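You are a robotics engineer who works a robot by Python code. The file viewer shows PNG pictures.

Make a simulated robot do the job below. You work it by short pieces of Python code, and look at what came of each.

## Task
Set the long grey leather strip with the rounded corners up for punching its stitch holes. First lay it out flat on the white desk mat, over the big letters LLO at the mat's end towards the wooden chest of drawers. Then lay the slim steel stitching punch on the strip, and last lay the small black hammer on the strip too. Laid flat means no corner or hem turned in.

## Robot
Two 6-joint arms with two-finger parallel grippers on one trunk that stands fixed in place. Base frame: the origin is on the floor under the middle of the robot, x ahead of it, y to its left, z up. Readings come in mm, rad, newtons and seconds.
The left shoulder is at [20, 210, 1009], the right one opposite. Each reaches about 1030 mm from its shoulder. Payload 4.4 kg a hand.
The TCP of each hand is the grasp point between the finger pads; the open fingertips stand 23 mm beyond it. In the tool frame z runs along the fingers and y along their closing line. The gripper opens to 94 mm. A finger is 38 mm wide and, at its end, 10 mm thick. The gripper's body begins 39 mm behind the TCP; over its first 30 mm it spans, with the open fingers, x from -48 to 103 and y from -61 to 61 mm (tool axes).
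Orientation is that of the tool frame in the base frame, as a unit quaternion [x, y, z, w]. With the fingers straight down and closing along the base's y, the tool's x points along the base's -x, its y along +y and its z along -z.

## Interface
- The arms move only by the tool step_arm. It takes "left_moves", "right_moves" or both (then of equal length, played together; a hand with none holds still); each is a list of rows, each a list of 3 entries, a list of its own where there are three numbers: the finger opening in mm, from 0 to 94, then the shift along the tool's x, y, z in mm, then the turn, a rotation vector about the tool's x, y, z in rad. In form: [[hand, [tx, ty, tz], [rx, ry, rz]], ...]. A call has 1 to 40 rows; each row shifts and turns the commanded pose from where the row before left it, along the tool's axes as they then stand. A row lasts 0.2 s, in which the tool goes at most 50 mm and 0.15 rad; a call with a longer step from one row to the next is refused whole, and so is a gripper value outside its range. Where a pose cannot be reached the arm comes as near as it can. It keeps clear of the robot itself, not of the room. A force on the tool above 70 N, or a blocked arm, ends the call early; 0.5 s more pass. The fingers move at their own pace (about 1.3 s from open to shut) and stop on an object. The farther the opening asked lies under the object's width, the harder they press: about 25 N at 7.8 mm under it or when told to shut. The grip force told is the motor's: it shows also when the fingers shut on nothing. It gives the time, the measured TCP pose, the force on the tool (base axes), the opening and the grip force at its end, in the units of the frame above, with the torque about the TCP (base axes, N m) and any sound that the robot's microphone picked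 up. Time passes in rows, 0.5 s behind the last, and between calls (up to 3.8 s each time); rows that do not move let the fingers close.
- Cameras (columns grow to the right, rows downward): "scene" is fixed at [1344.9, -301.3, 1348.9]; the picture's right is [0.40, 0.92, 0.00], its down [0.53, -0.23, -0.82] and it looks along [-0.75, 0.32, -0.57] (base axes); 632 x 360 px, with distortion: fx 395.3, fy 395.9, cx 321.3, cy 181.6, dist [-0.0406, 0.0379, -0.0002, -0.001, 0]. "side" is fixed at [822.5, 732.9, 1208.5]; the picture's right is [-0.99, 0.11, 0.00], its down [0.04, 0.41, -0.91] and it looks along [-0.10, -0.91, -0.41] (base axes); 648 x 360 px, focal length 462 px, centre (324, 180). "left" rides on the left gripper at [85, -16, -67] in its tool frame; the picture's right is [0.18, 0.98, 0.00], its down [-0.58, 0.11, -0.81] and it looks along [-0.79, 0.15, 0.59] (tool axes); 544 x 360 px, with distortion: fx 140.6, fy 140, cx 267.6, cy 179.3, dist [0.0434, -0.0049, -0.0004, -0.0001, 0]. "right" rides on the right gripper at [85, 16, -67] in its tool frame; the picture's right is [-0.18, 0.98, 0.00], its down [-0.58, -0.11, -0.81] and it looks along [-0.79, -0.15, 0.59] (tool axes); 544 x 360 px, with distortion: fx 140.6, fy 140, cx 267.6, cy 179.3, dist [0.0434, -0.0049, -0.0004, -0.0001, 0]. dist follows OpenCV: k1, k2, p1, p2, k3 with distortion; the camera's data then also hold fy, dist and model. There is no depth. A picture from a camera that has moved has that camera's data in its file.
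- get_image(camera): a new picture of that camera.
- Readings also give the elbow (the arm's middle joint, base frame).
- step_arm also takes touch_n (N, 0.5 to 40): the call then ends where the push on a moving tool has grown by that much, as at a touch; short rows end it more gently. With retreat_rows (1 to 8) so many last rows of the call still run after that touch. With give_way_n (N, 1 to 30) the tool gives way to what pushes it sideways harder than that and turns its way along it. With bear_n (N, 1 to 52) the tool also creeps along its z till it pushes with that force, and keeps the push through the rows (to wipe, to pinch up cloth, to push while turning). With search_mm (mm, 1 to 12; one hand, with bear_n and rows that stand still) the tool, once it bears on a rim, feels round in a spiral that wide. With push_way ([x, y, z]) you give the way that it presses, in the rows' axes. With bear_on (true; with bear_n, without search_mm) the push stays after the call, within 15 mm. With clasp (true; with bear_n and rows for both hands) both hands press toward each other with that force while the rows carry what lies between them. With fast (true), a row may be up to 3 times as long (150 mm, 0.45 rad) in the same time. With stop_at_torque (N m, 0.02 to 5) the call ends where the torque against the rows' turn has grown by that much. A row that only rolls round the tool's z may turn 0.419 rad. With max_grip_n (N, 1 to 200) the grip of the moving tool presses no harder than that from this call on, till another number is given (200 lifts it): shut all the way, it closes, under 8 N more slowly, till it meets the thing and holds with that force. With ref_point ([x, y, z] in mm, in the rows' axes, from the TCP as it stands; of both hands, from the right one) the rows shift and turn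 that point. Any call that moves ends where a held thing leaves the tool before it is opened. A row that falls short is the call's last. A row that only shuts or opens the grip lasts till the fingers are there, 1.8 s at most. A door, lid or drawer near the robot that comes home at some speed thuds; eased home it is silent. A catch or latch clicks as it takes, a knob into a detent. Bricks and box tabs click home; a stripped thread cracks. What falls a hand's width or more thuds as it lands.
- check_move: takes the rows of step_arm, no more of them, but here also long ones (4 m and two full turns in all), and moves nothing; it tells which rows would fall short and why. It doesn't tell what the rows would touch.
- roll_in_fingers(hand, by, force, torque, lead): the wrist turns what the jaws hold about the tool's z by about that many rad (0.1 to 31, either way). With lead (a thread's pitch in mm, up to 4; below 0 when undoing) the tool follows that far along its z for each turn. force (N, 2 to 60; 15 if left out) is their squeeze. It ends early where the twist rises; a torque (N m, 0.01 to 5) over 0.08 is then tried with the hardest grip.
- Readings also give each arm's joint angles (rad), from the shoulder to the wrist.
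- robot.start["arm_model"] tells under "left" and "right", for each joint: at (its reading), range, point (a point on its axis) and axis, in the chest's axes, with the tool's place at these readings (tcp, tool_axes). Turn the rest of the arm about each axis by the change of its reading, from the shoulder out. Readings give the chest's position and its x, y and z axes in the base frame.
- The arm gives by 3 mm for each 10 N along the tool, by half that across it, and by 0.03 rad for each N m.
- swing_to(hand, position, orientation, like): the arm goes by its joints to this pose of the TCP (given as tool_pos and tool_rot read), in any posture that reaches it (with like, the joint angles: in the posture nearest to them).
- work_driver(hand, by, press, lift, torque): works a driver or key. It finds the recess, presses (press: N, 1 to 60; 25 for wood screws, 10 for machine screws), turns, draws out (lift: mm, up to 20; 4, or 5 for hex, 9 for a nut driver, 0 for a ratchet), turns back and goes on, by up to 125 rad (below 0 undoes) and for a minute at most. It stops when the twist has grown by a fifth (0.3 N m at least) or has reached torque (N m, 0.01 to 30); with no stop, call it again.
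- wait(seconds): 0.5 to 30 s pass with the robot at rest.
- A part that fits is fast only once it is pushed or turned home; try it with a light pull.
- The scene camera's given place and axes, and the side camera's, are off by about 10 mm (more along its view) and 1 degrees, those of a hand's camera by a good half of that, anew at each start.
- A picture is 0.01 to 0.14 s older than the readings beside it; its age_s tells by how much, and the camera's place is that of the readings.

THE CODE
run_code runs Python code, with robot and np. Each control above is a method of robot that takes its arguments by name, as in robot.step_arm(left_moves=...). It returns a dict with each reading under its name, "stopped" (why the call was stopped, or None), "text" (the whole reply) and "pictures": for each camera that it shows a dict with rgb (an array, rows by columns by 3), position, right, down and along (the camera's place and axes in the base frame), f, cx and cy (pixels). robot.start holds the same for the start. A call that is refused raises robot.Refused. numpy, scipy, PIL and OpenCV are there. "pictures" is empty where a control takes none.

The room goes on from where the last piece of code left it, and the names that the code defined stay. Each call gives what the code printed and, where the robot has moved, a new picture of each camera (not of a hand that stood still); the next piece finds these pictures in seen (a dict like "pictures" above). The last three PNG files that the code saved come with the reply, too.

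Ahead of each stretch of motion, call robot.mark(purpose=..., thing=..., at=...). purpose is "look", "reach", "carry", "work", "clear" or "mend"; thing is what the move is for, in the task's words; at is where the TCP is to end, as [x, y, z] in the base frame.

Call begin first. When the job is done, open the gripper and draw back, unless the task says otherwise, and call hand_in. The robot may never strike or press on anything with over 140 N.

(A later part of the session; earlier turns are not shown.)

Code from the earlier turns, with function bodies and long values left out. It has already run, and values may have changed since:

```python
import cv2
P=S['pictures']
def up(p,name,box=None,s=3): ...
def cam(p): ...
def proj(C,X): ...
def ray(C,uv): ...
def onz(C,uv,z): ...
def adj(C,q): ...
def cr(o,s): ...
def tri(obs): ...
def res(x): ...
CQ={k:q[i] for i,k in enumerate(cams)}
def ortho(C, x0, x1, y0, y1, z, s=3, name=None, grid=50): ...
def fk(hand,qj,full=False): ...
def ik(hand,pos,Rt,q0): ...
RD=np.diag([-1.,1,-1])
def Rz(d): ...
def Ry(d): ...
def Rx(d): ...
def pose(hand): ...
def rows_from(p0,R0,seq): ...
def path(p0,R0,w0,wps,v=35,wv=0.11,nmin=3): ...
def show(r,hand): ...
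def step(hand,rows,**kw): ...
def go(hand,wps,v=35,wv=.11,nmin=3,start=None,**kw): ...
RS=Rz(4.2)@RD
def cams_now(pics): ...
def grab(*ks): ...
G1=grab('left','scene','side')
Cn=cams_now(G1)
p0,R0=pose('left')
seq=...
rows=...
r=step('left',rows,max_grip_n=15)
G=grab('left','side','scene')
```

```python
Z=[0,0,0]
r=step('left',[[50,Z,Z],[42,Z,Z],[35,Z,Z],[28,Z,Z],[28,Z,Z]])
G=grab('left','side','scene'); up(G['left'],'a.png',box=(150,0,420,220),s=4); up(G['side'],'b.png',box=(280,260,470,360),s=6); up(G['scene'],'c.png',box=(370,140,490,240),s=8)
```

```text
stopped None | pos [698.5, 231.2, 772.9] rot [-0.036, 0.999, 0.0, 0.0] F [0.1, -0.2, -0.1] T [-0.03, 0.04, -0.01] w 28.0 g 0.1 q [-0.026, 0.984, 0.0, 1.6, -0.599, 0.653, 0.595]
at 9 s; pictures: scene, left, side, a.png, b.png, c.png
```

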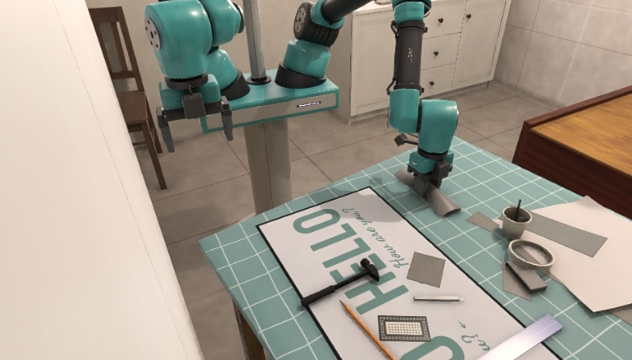

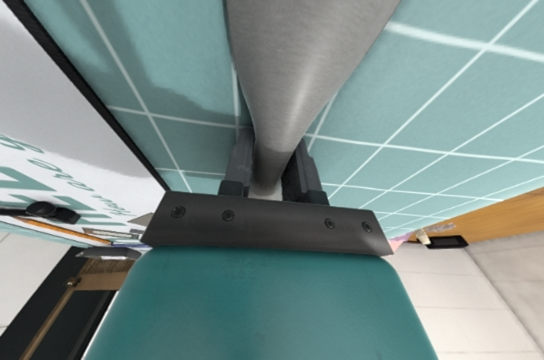

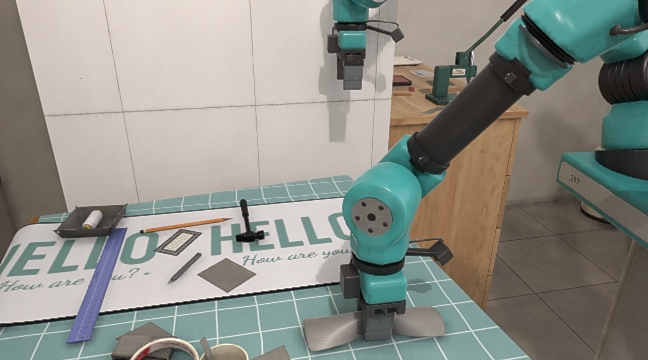

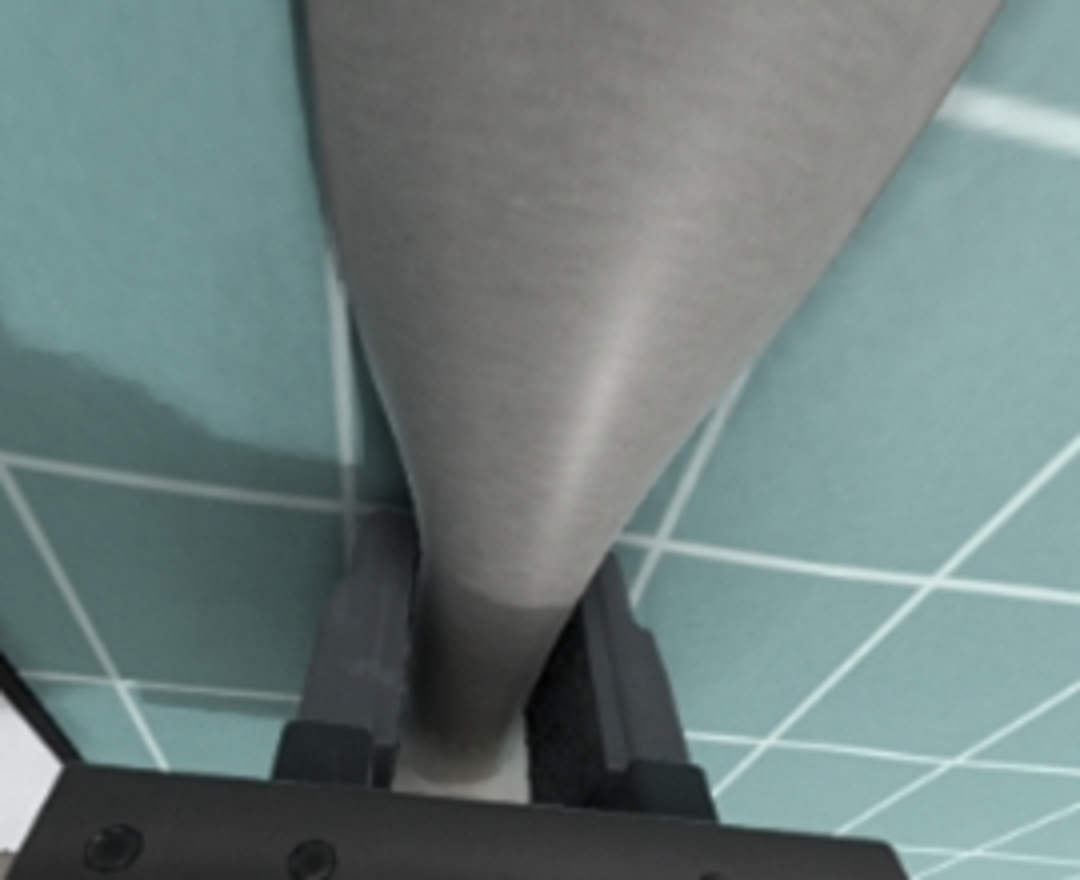

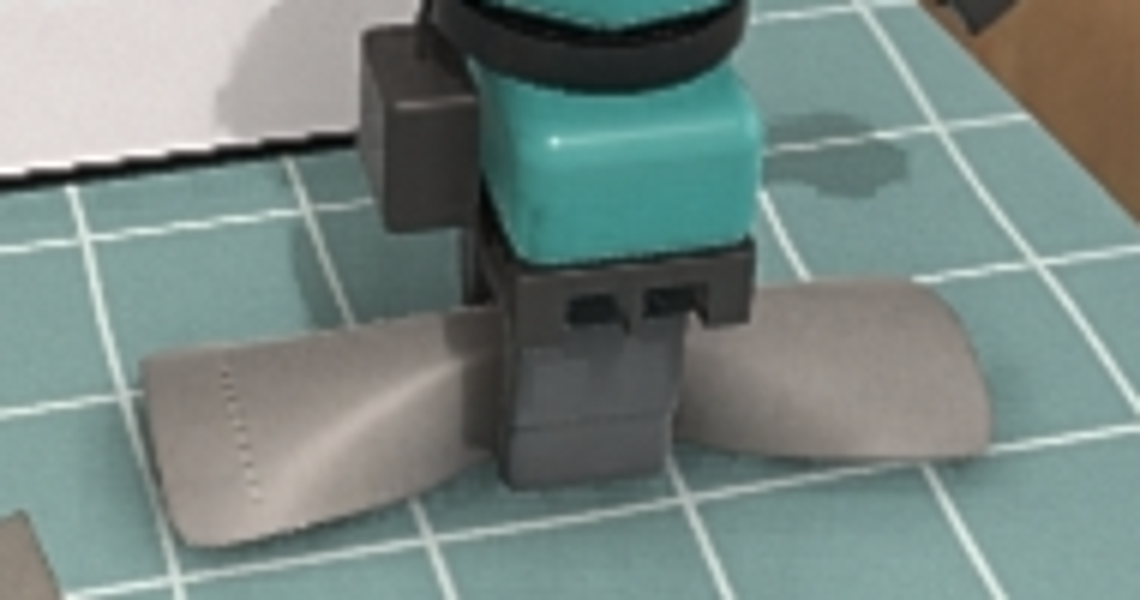

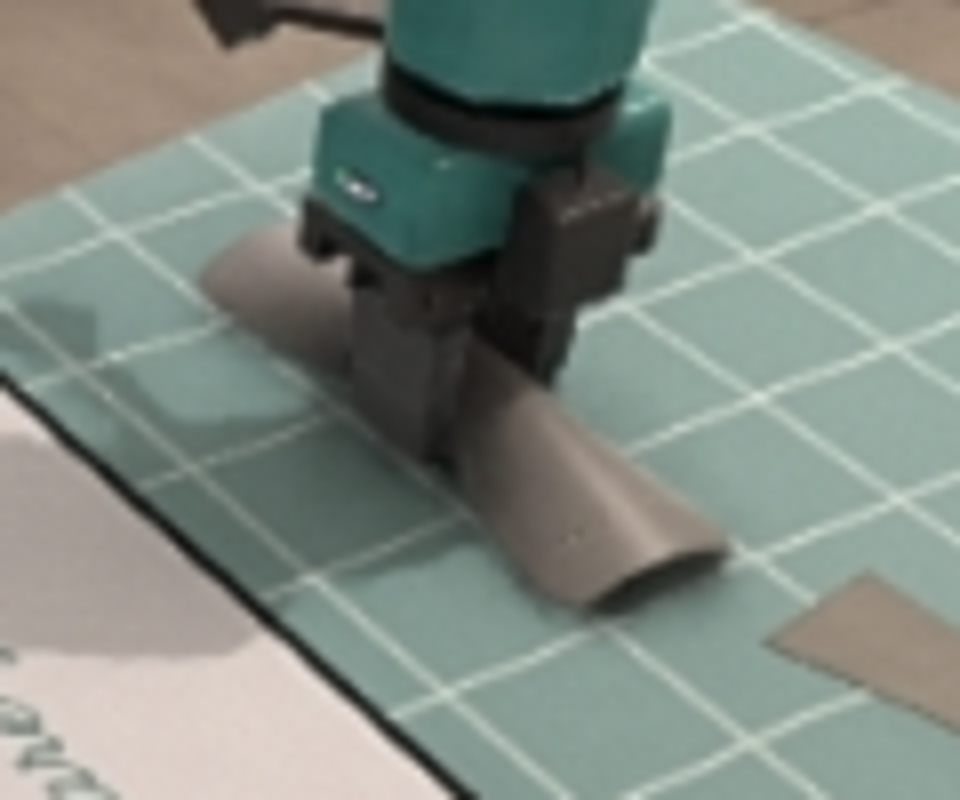

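```python
robot.mark(purpose="carry",thing="long grey leather strip",at=[750,-53,776])
r=go('left',[(np.array([698.5,231,788]),RS,28),(np.array([701,220,806]),RS,28)],v=10)
G=grab('left','side','scene'); up(G['left'],'a.png',box=(150,0,420,220),s=4); up(G['side'],'b.png',box=(280,240,470,360),s=6); up(G['scene'],'c.png',box=(370,130,490,240),s=8)
```

```text
stopped None | pos [700.4, 219.6, 806.2] rot [-0.036, 0.999, 0.0, 0.0] F [1.1, -0.8, -0.5] T [-0.02, -0.01, -0.01] w 28.0 g 0.2 q [-0.061, 0.946, 0.0, 1.593, -0.559, 0.702, 0.581]
at 11 s; pictures: scene, left, side, a.png, b.png, c.png
```

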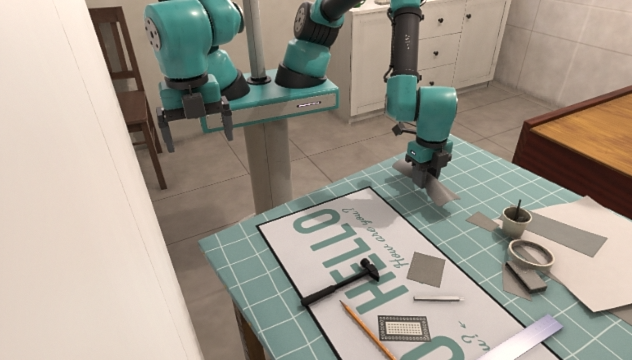

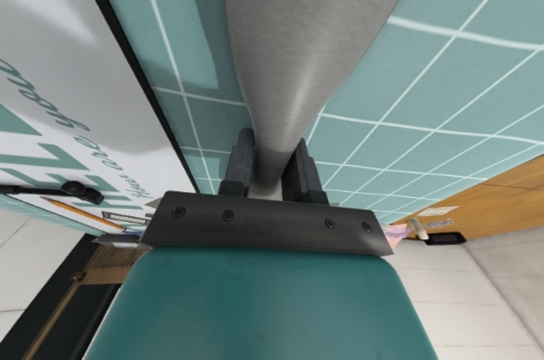

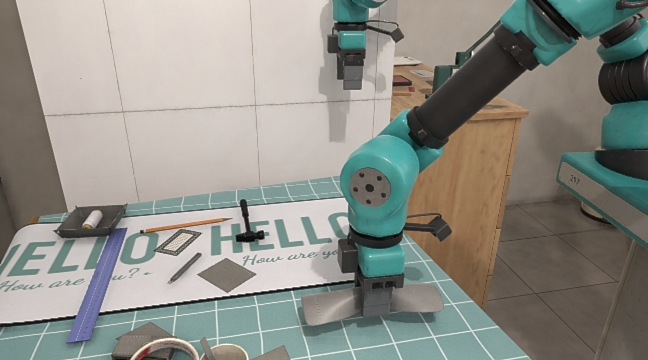

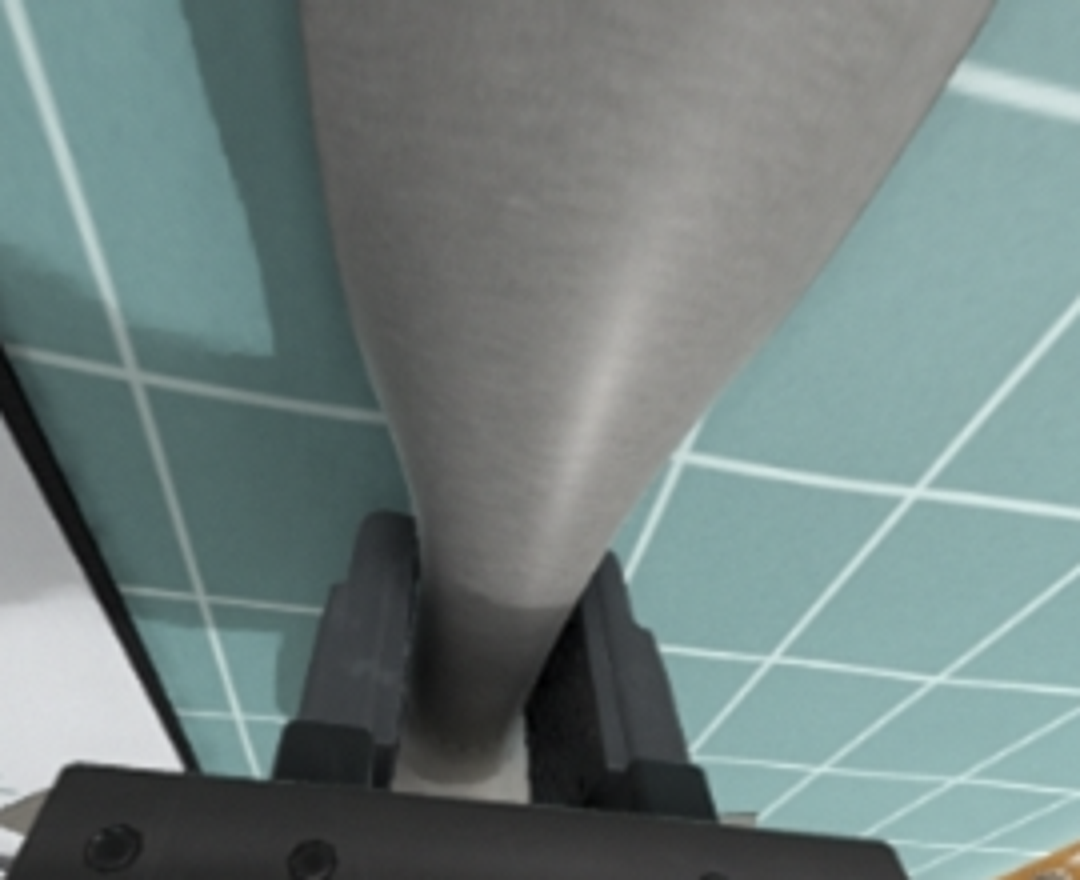

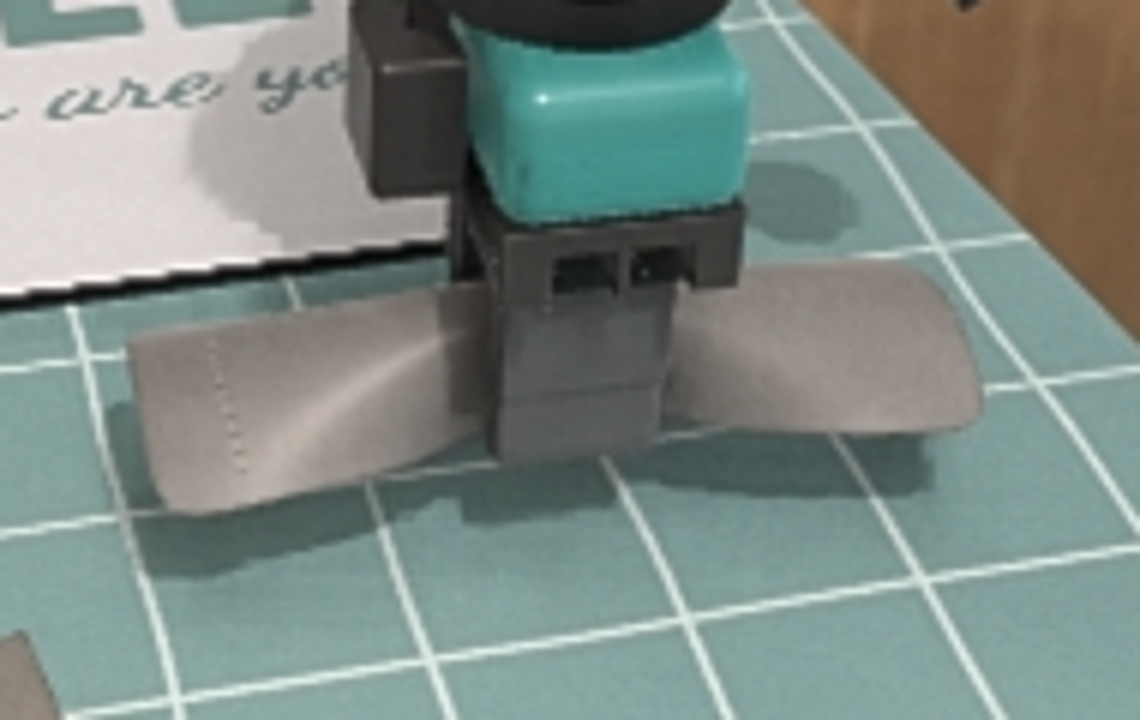

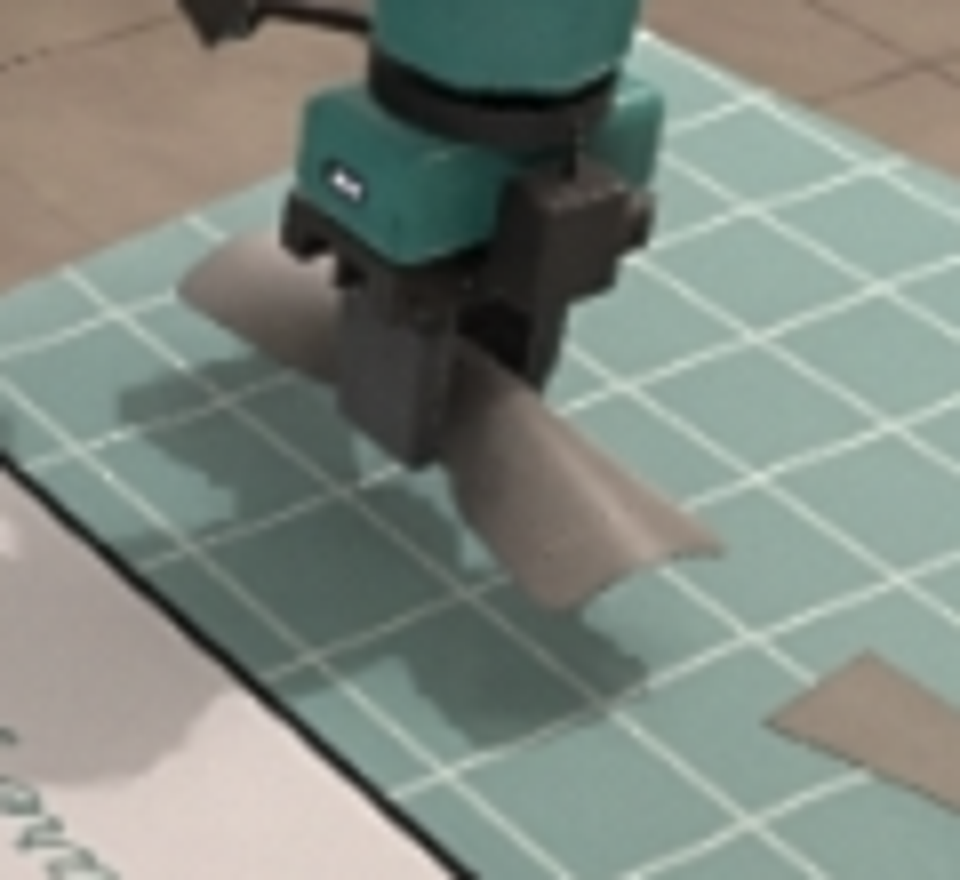

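```python
RT=Rz(6.3)@RD
r=go('left',[(np.array([722,90,818]),Rz(5.3)@RD,28),(np.array([746,-38,808]),RT,28),(np.array([749.5,-53,789]),RT,28)],v=26)
G2=grab('left','side','scene'); Cn=cams_now(G2); up(G2['left'],'a.png',box=(100,0,460,230),s=4); up(G2['side'],'b.png',box=(200,170,410,300),s=6); ortho(Cn['scene'],580,930,-200,120,753,3,'c.png');
```

```text
stopped None | pos [749.9, -52.6, 788.0] rot [-0.058, 0.998, 0.002, 0.0] F [0.2, 0.5, -0.7] T [-0.01, 0.0, -0.01] w 28.0 g 0.4 q [-0.393, 1.285, 0.0, 1.107, -0.408, 0.934, 0.785]
at 14 s; pictures: scene, left, side, a.png, b.png, c.png
```

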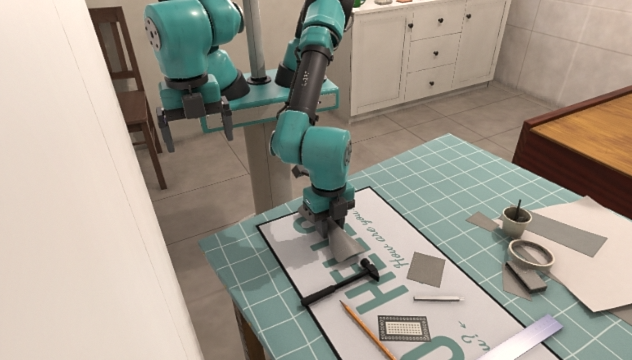

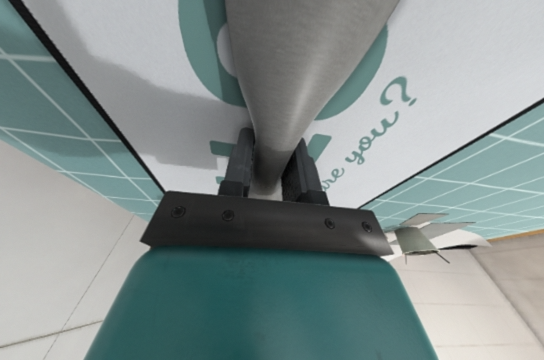

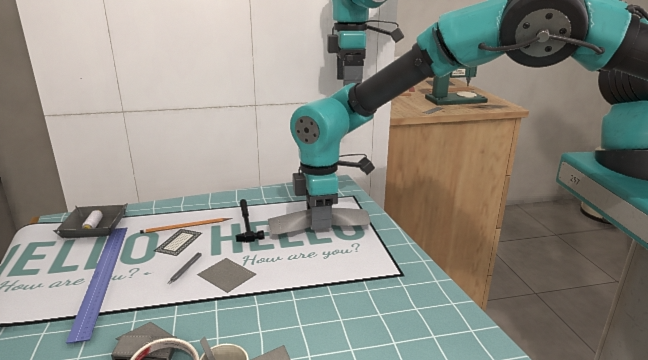

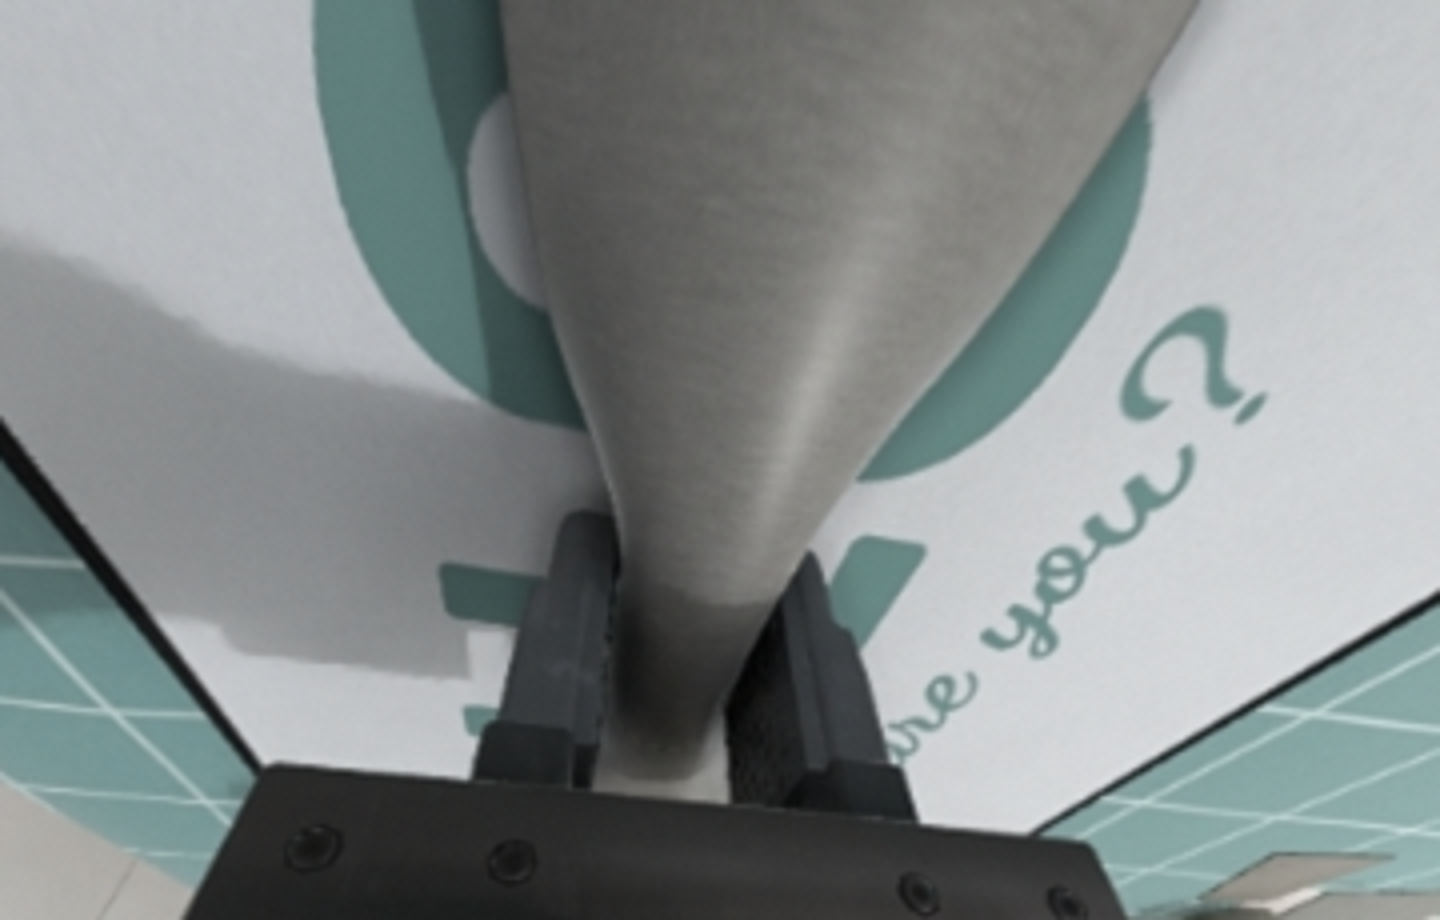

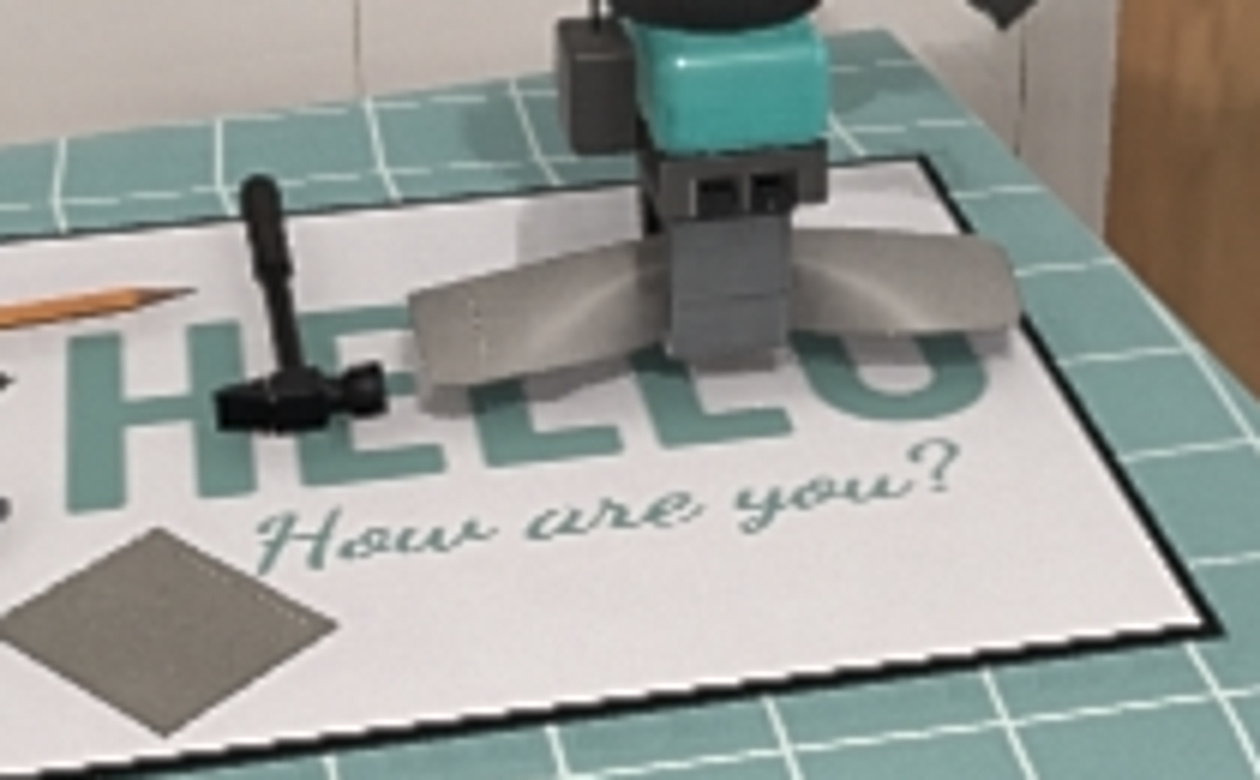

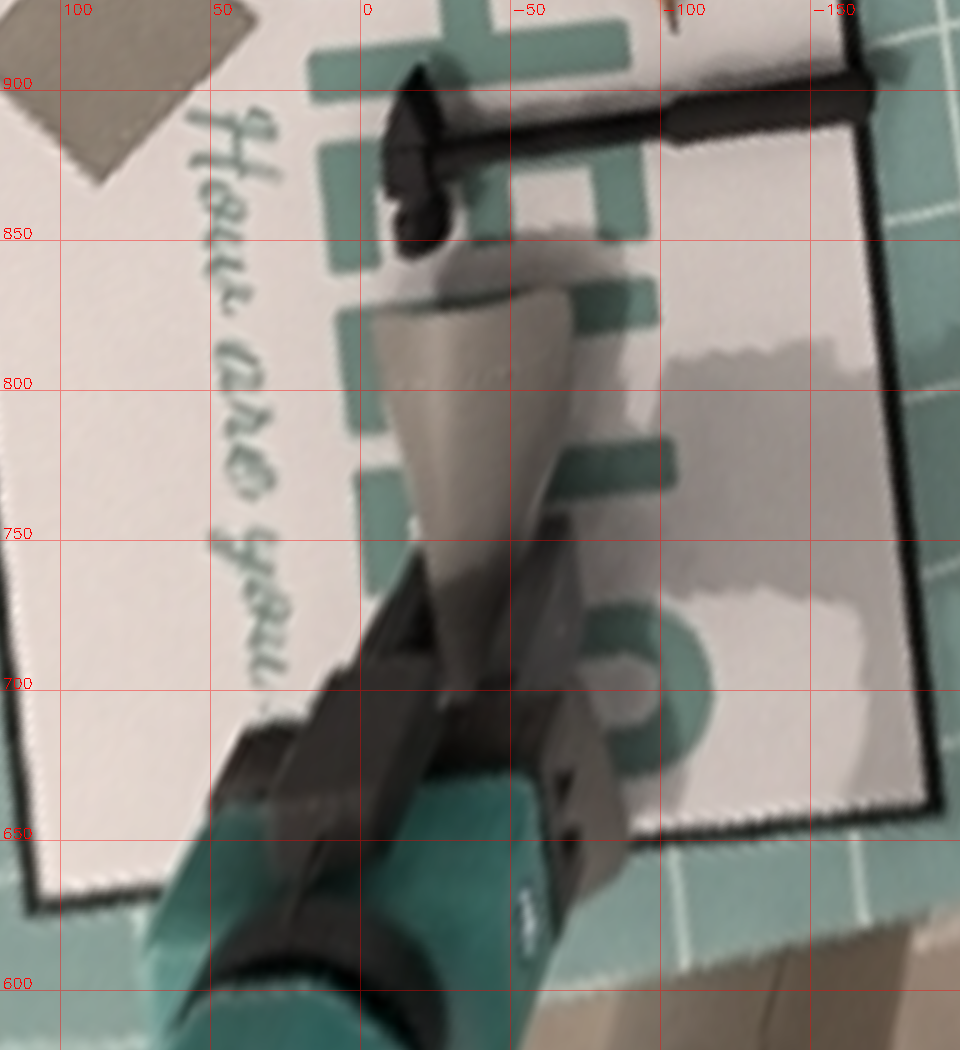

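```python
p0,R0=pose('left')
seq=[(np.array([751,-52.8,784]),R0,28),(np.array([751.8,-53,780]),R0,28)]+[(np.array([751.8,-53,z]),R0,28) for z in np.arange(778,771.5,-1.0)]
r=step('left',rows_from(p0,R0,seq),touch_n=3)
ztouch=r['left_tool_pos'][2]
robot.mark(purpose="clear",thing="long grey leather strip",at=[751.8,-53,ztouch+0.5])
r=step('left',[[35,[0,0,-0.5],Z]]+[[w,Z,Z] for w in (42,49,56,62,68,75,82,82)])
G3=grab('left','side','scene'); Cn=cams_now(G3); up(G3['left'],'a.png',box=(100,0,460,230),s=4); up(G3['side'],'b.png',box=(200,170,410,300),s=6); ortho(Cn['side'],580,930,-200,120,752,3,'c.png');
```

```text
stopped stopped in row 9 (left hand): the force on the tool changed by as much as was asked; the commanded pose now lies on the row's line, as far along as the tool got | pos [752.6, -52.6, 776.2] rot [-0.058, 0.998, 0.001, 0.0] F [-0.4, -0.3, -0.3] T [-0.02, -0.03, -0.02] w 28.0 g 0.2 q [-0.386, 1.307, 0.0, 1.089, -0.412, 0.925, 0.782]
stopped None | pos [752.5, -52.5, 776.3] rot [-0.058, 0.998, 0.001, 0.0] F [0.3, -0.4, 0.6] T [0.03, -0.03, -0.04] w 81.3 g 0.1 q [-0.386, 1.306, 0.0, 1.091, -0.412, 0.925, 0.782]
at 19 s; pictures: scene, left, side, a.png, b.png, c.png
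```

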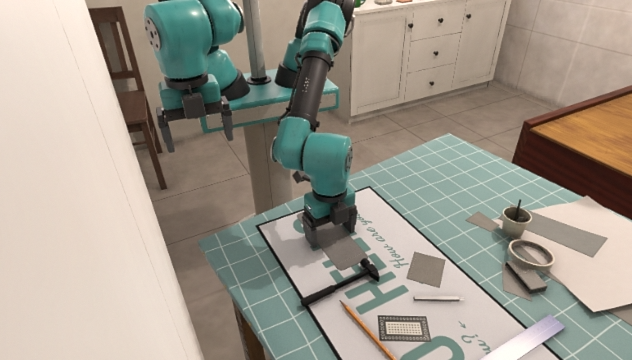

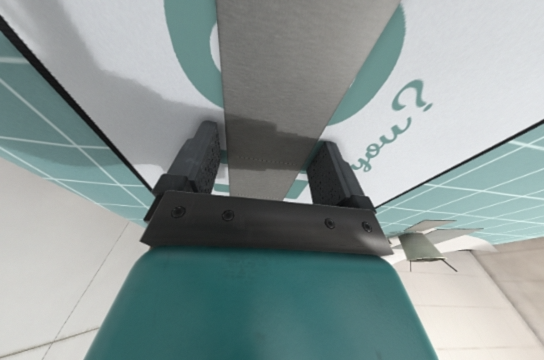

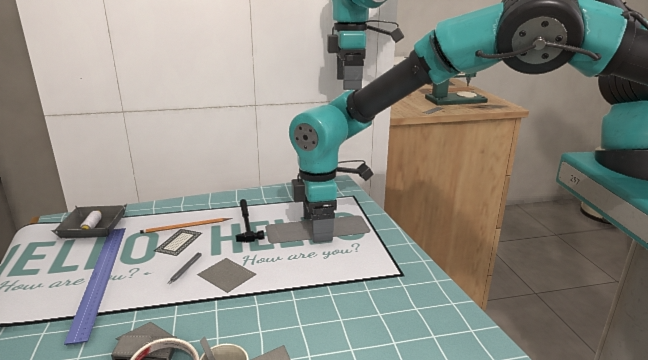

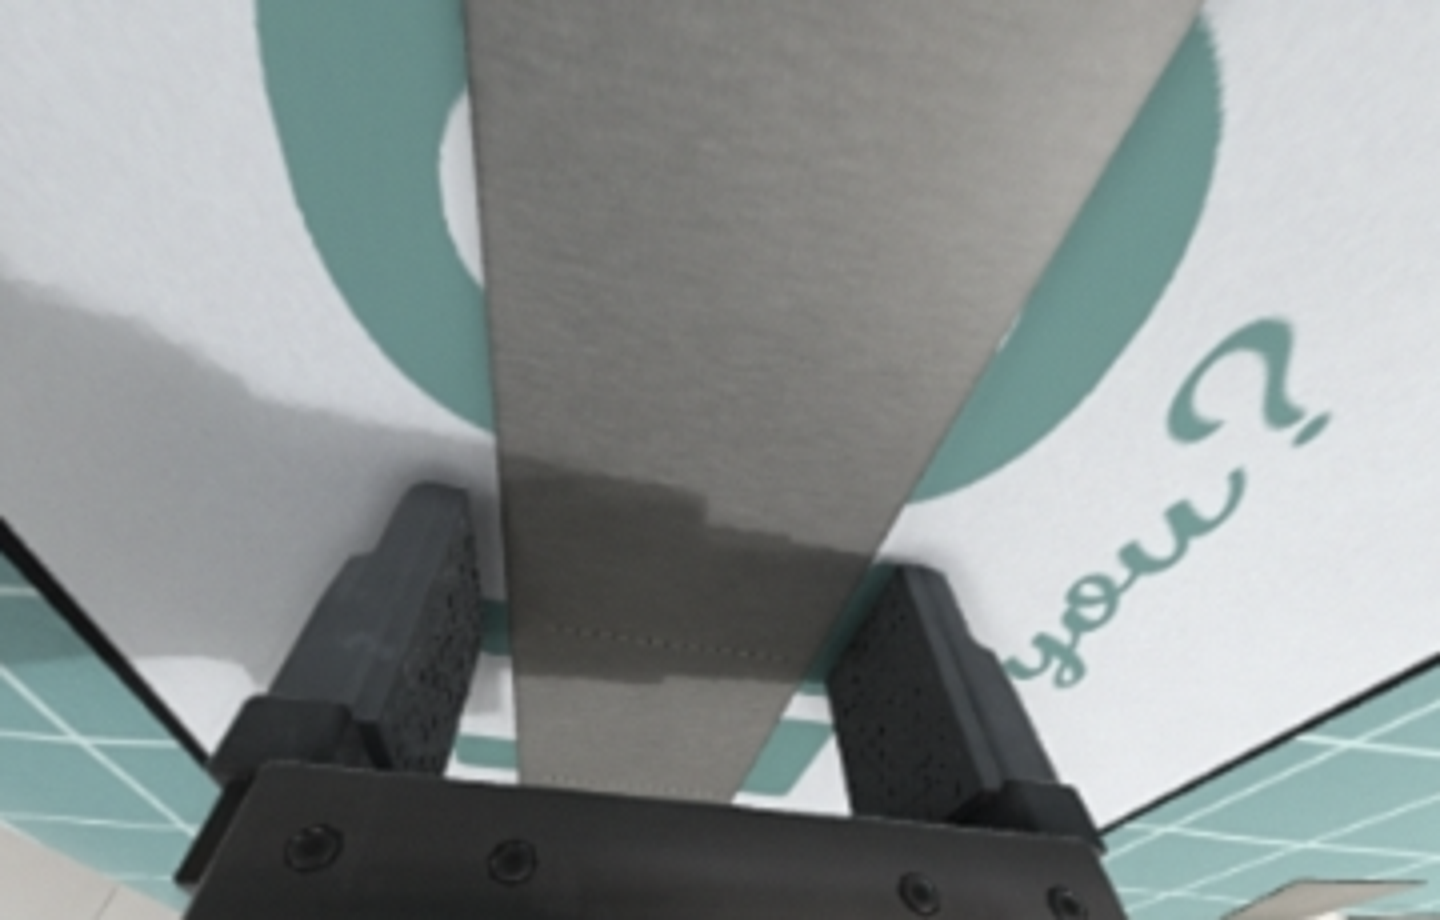

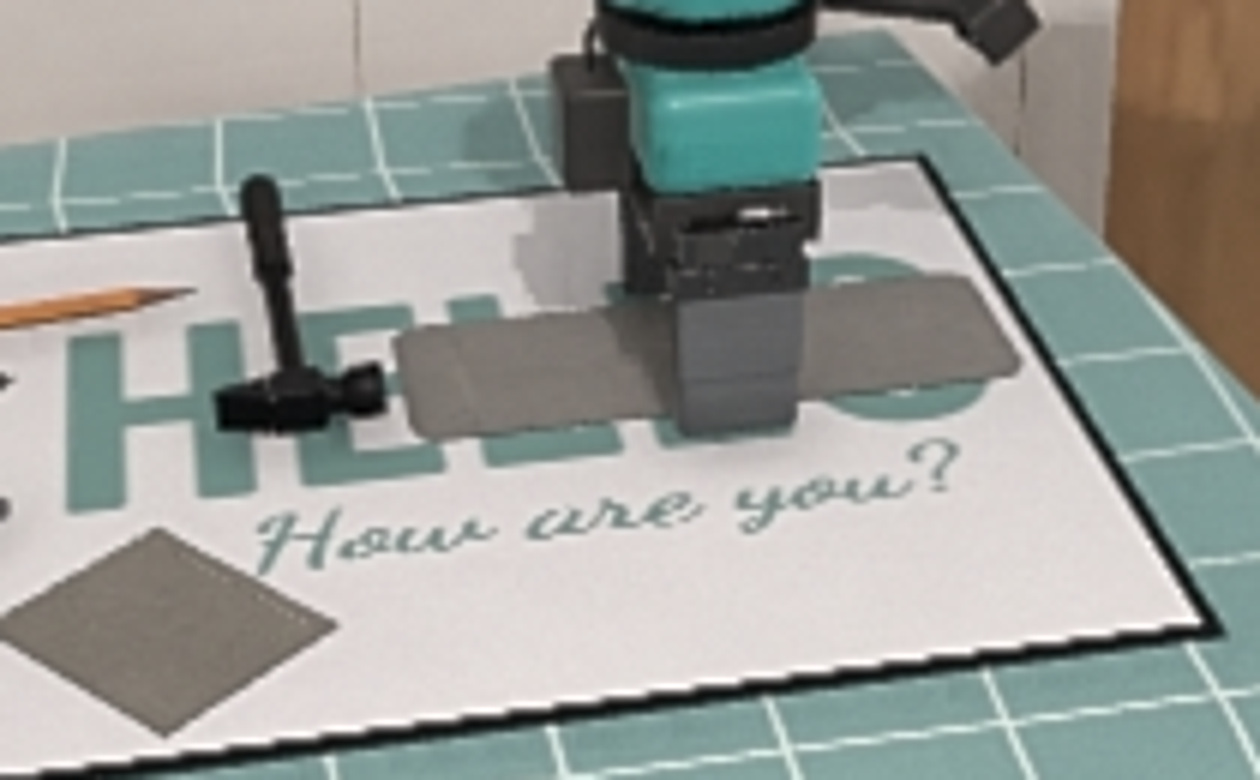

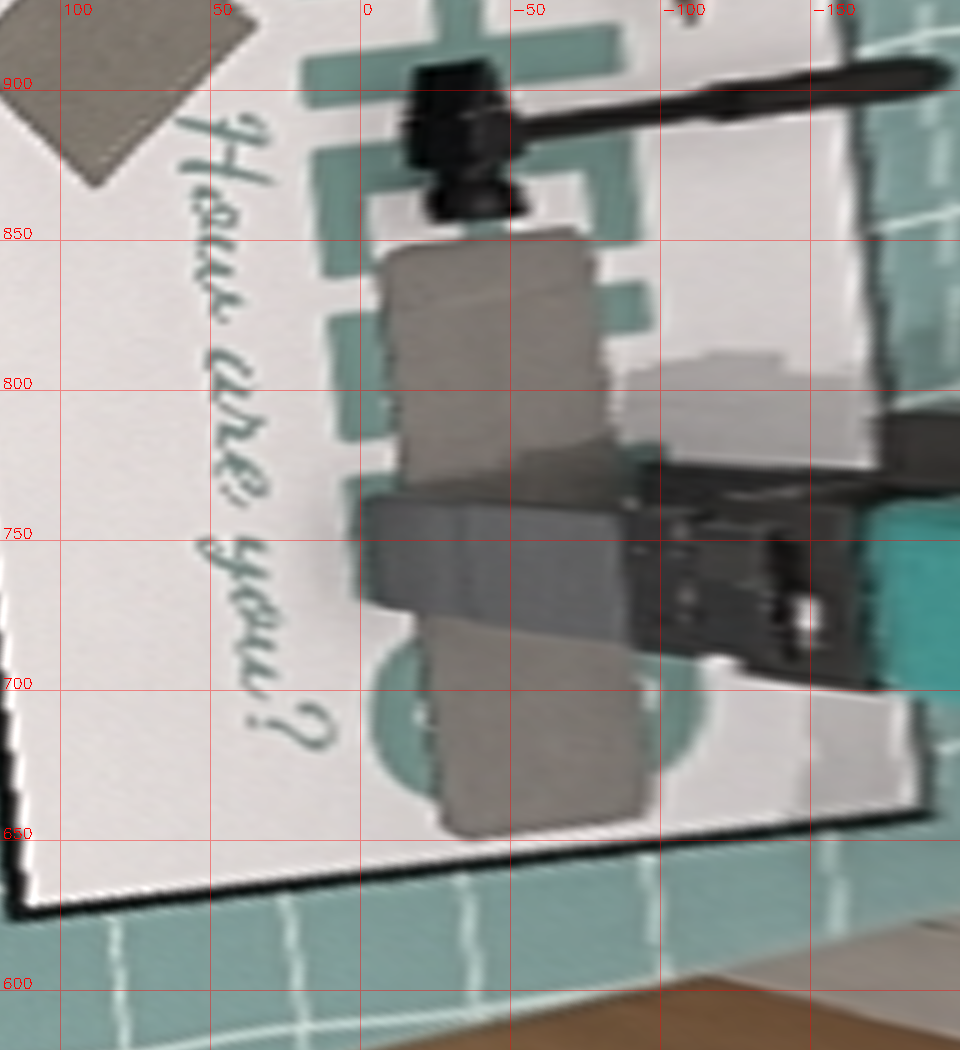

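```python
ims=[np.asarray(g['side']['rgb']).astype(np.uint8)[180:360,0:280] for g in (P,G1,G2,G3)]
up(np.vstack([np.hstack(ims[:2]),np.hstack(ims[2:])]),'a.png',s=2.8)
def dif(a,b):
    a=cv2.cvtColor(np.asarray(a['rgb']).astype(np.uint8),cv2.COLOR_RGB2GRAY);b=cv2.cvtColor(np.asarray(b['rgb']).astype(np.uint8),cv2.COLOR_RGB2GRAY)
    return np.dstack([a,b,b])
up(dif(P['side'],G3['side']),'b.png',box=(0,170,450,360),s=3.5)
up(dif(P['scene'],G3['scene']),'c.png',box=(190,130,632,360),s=3.5)
```

```text
at 19 s; pictures: a.png, b.png, c.png
```

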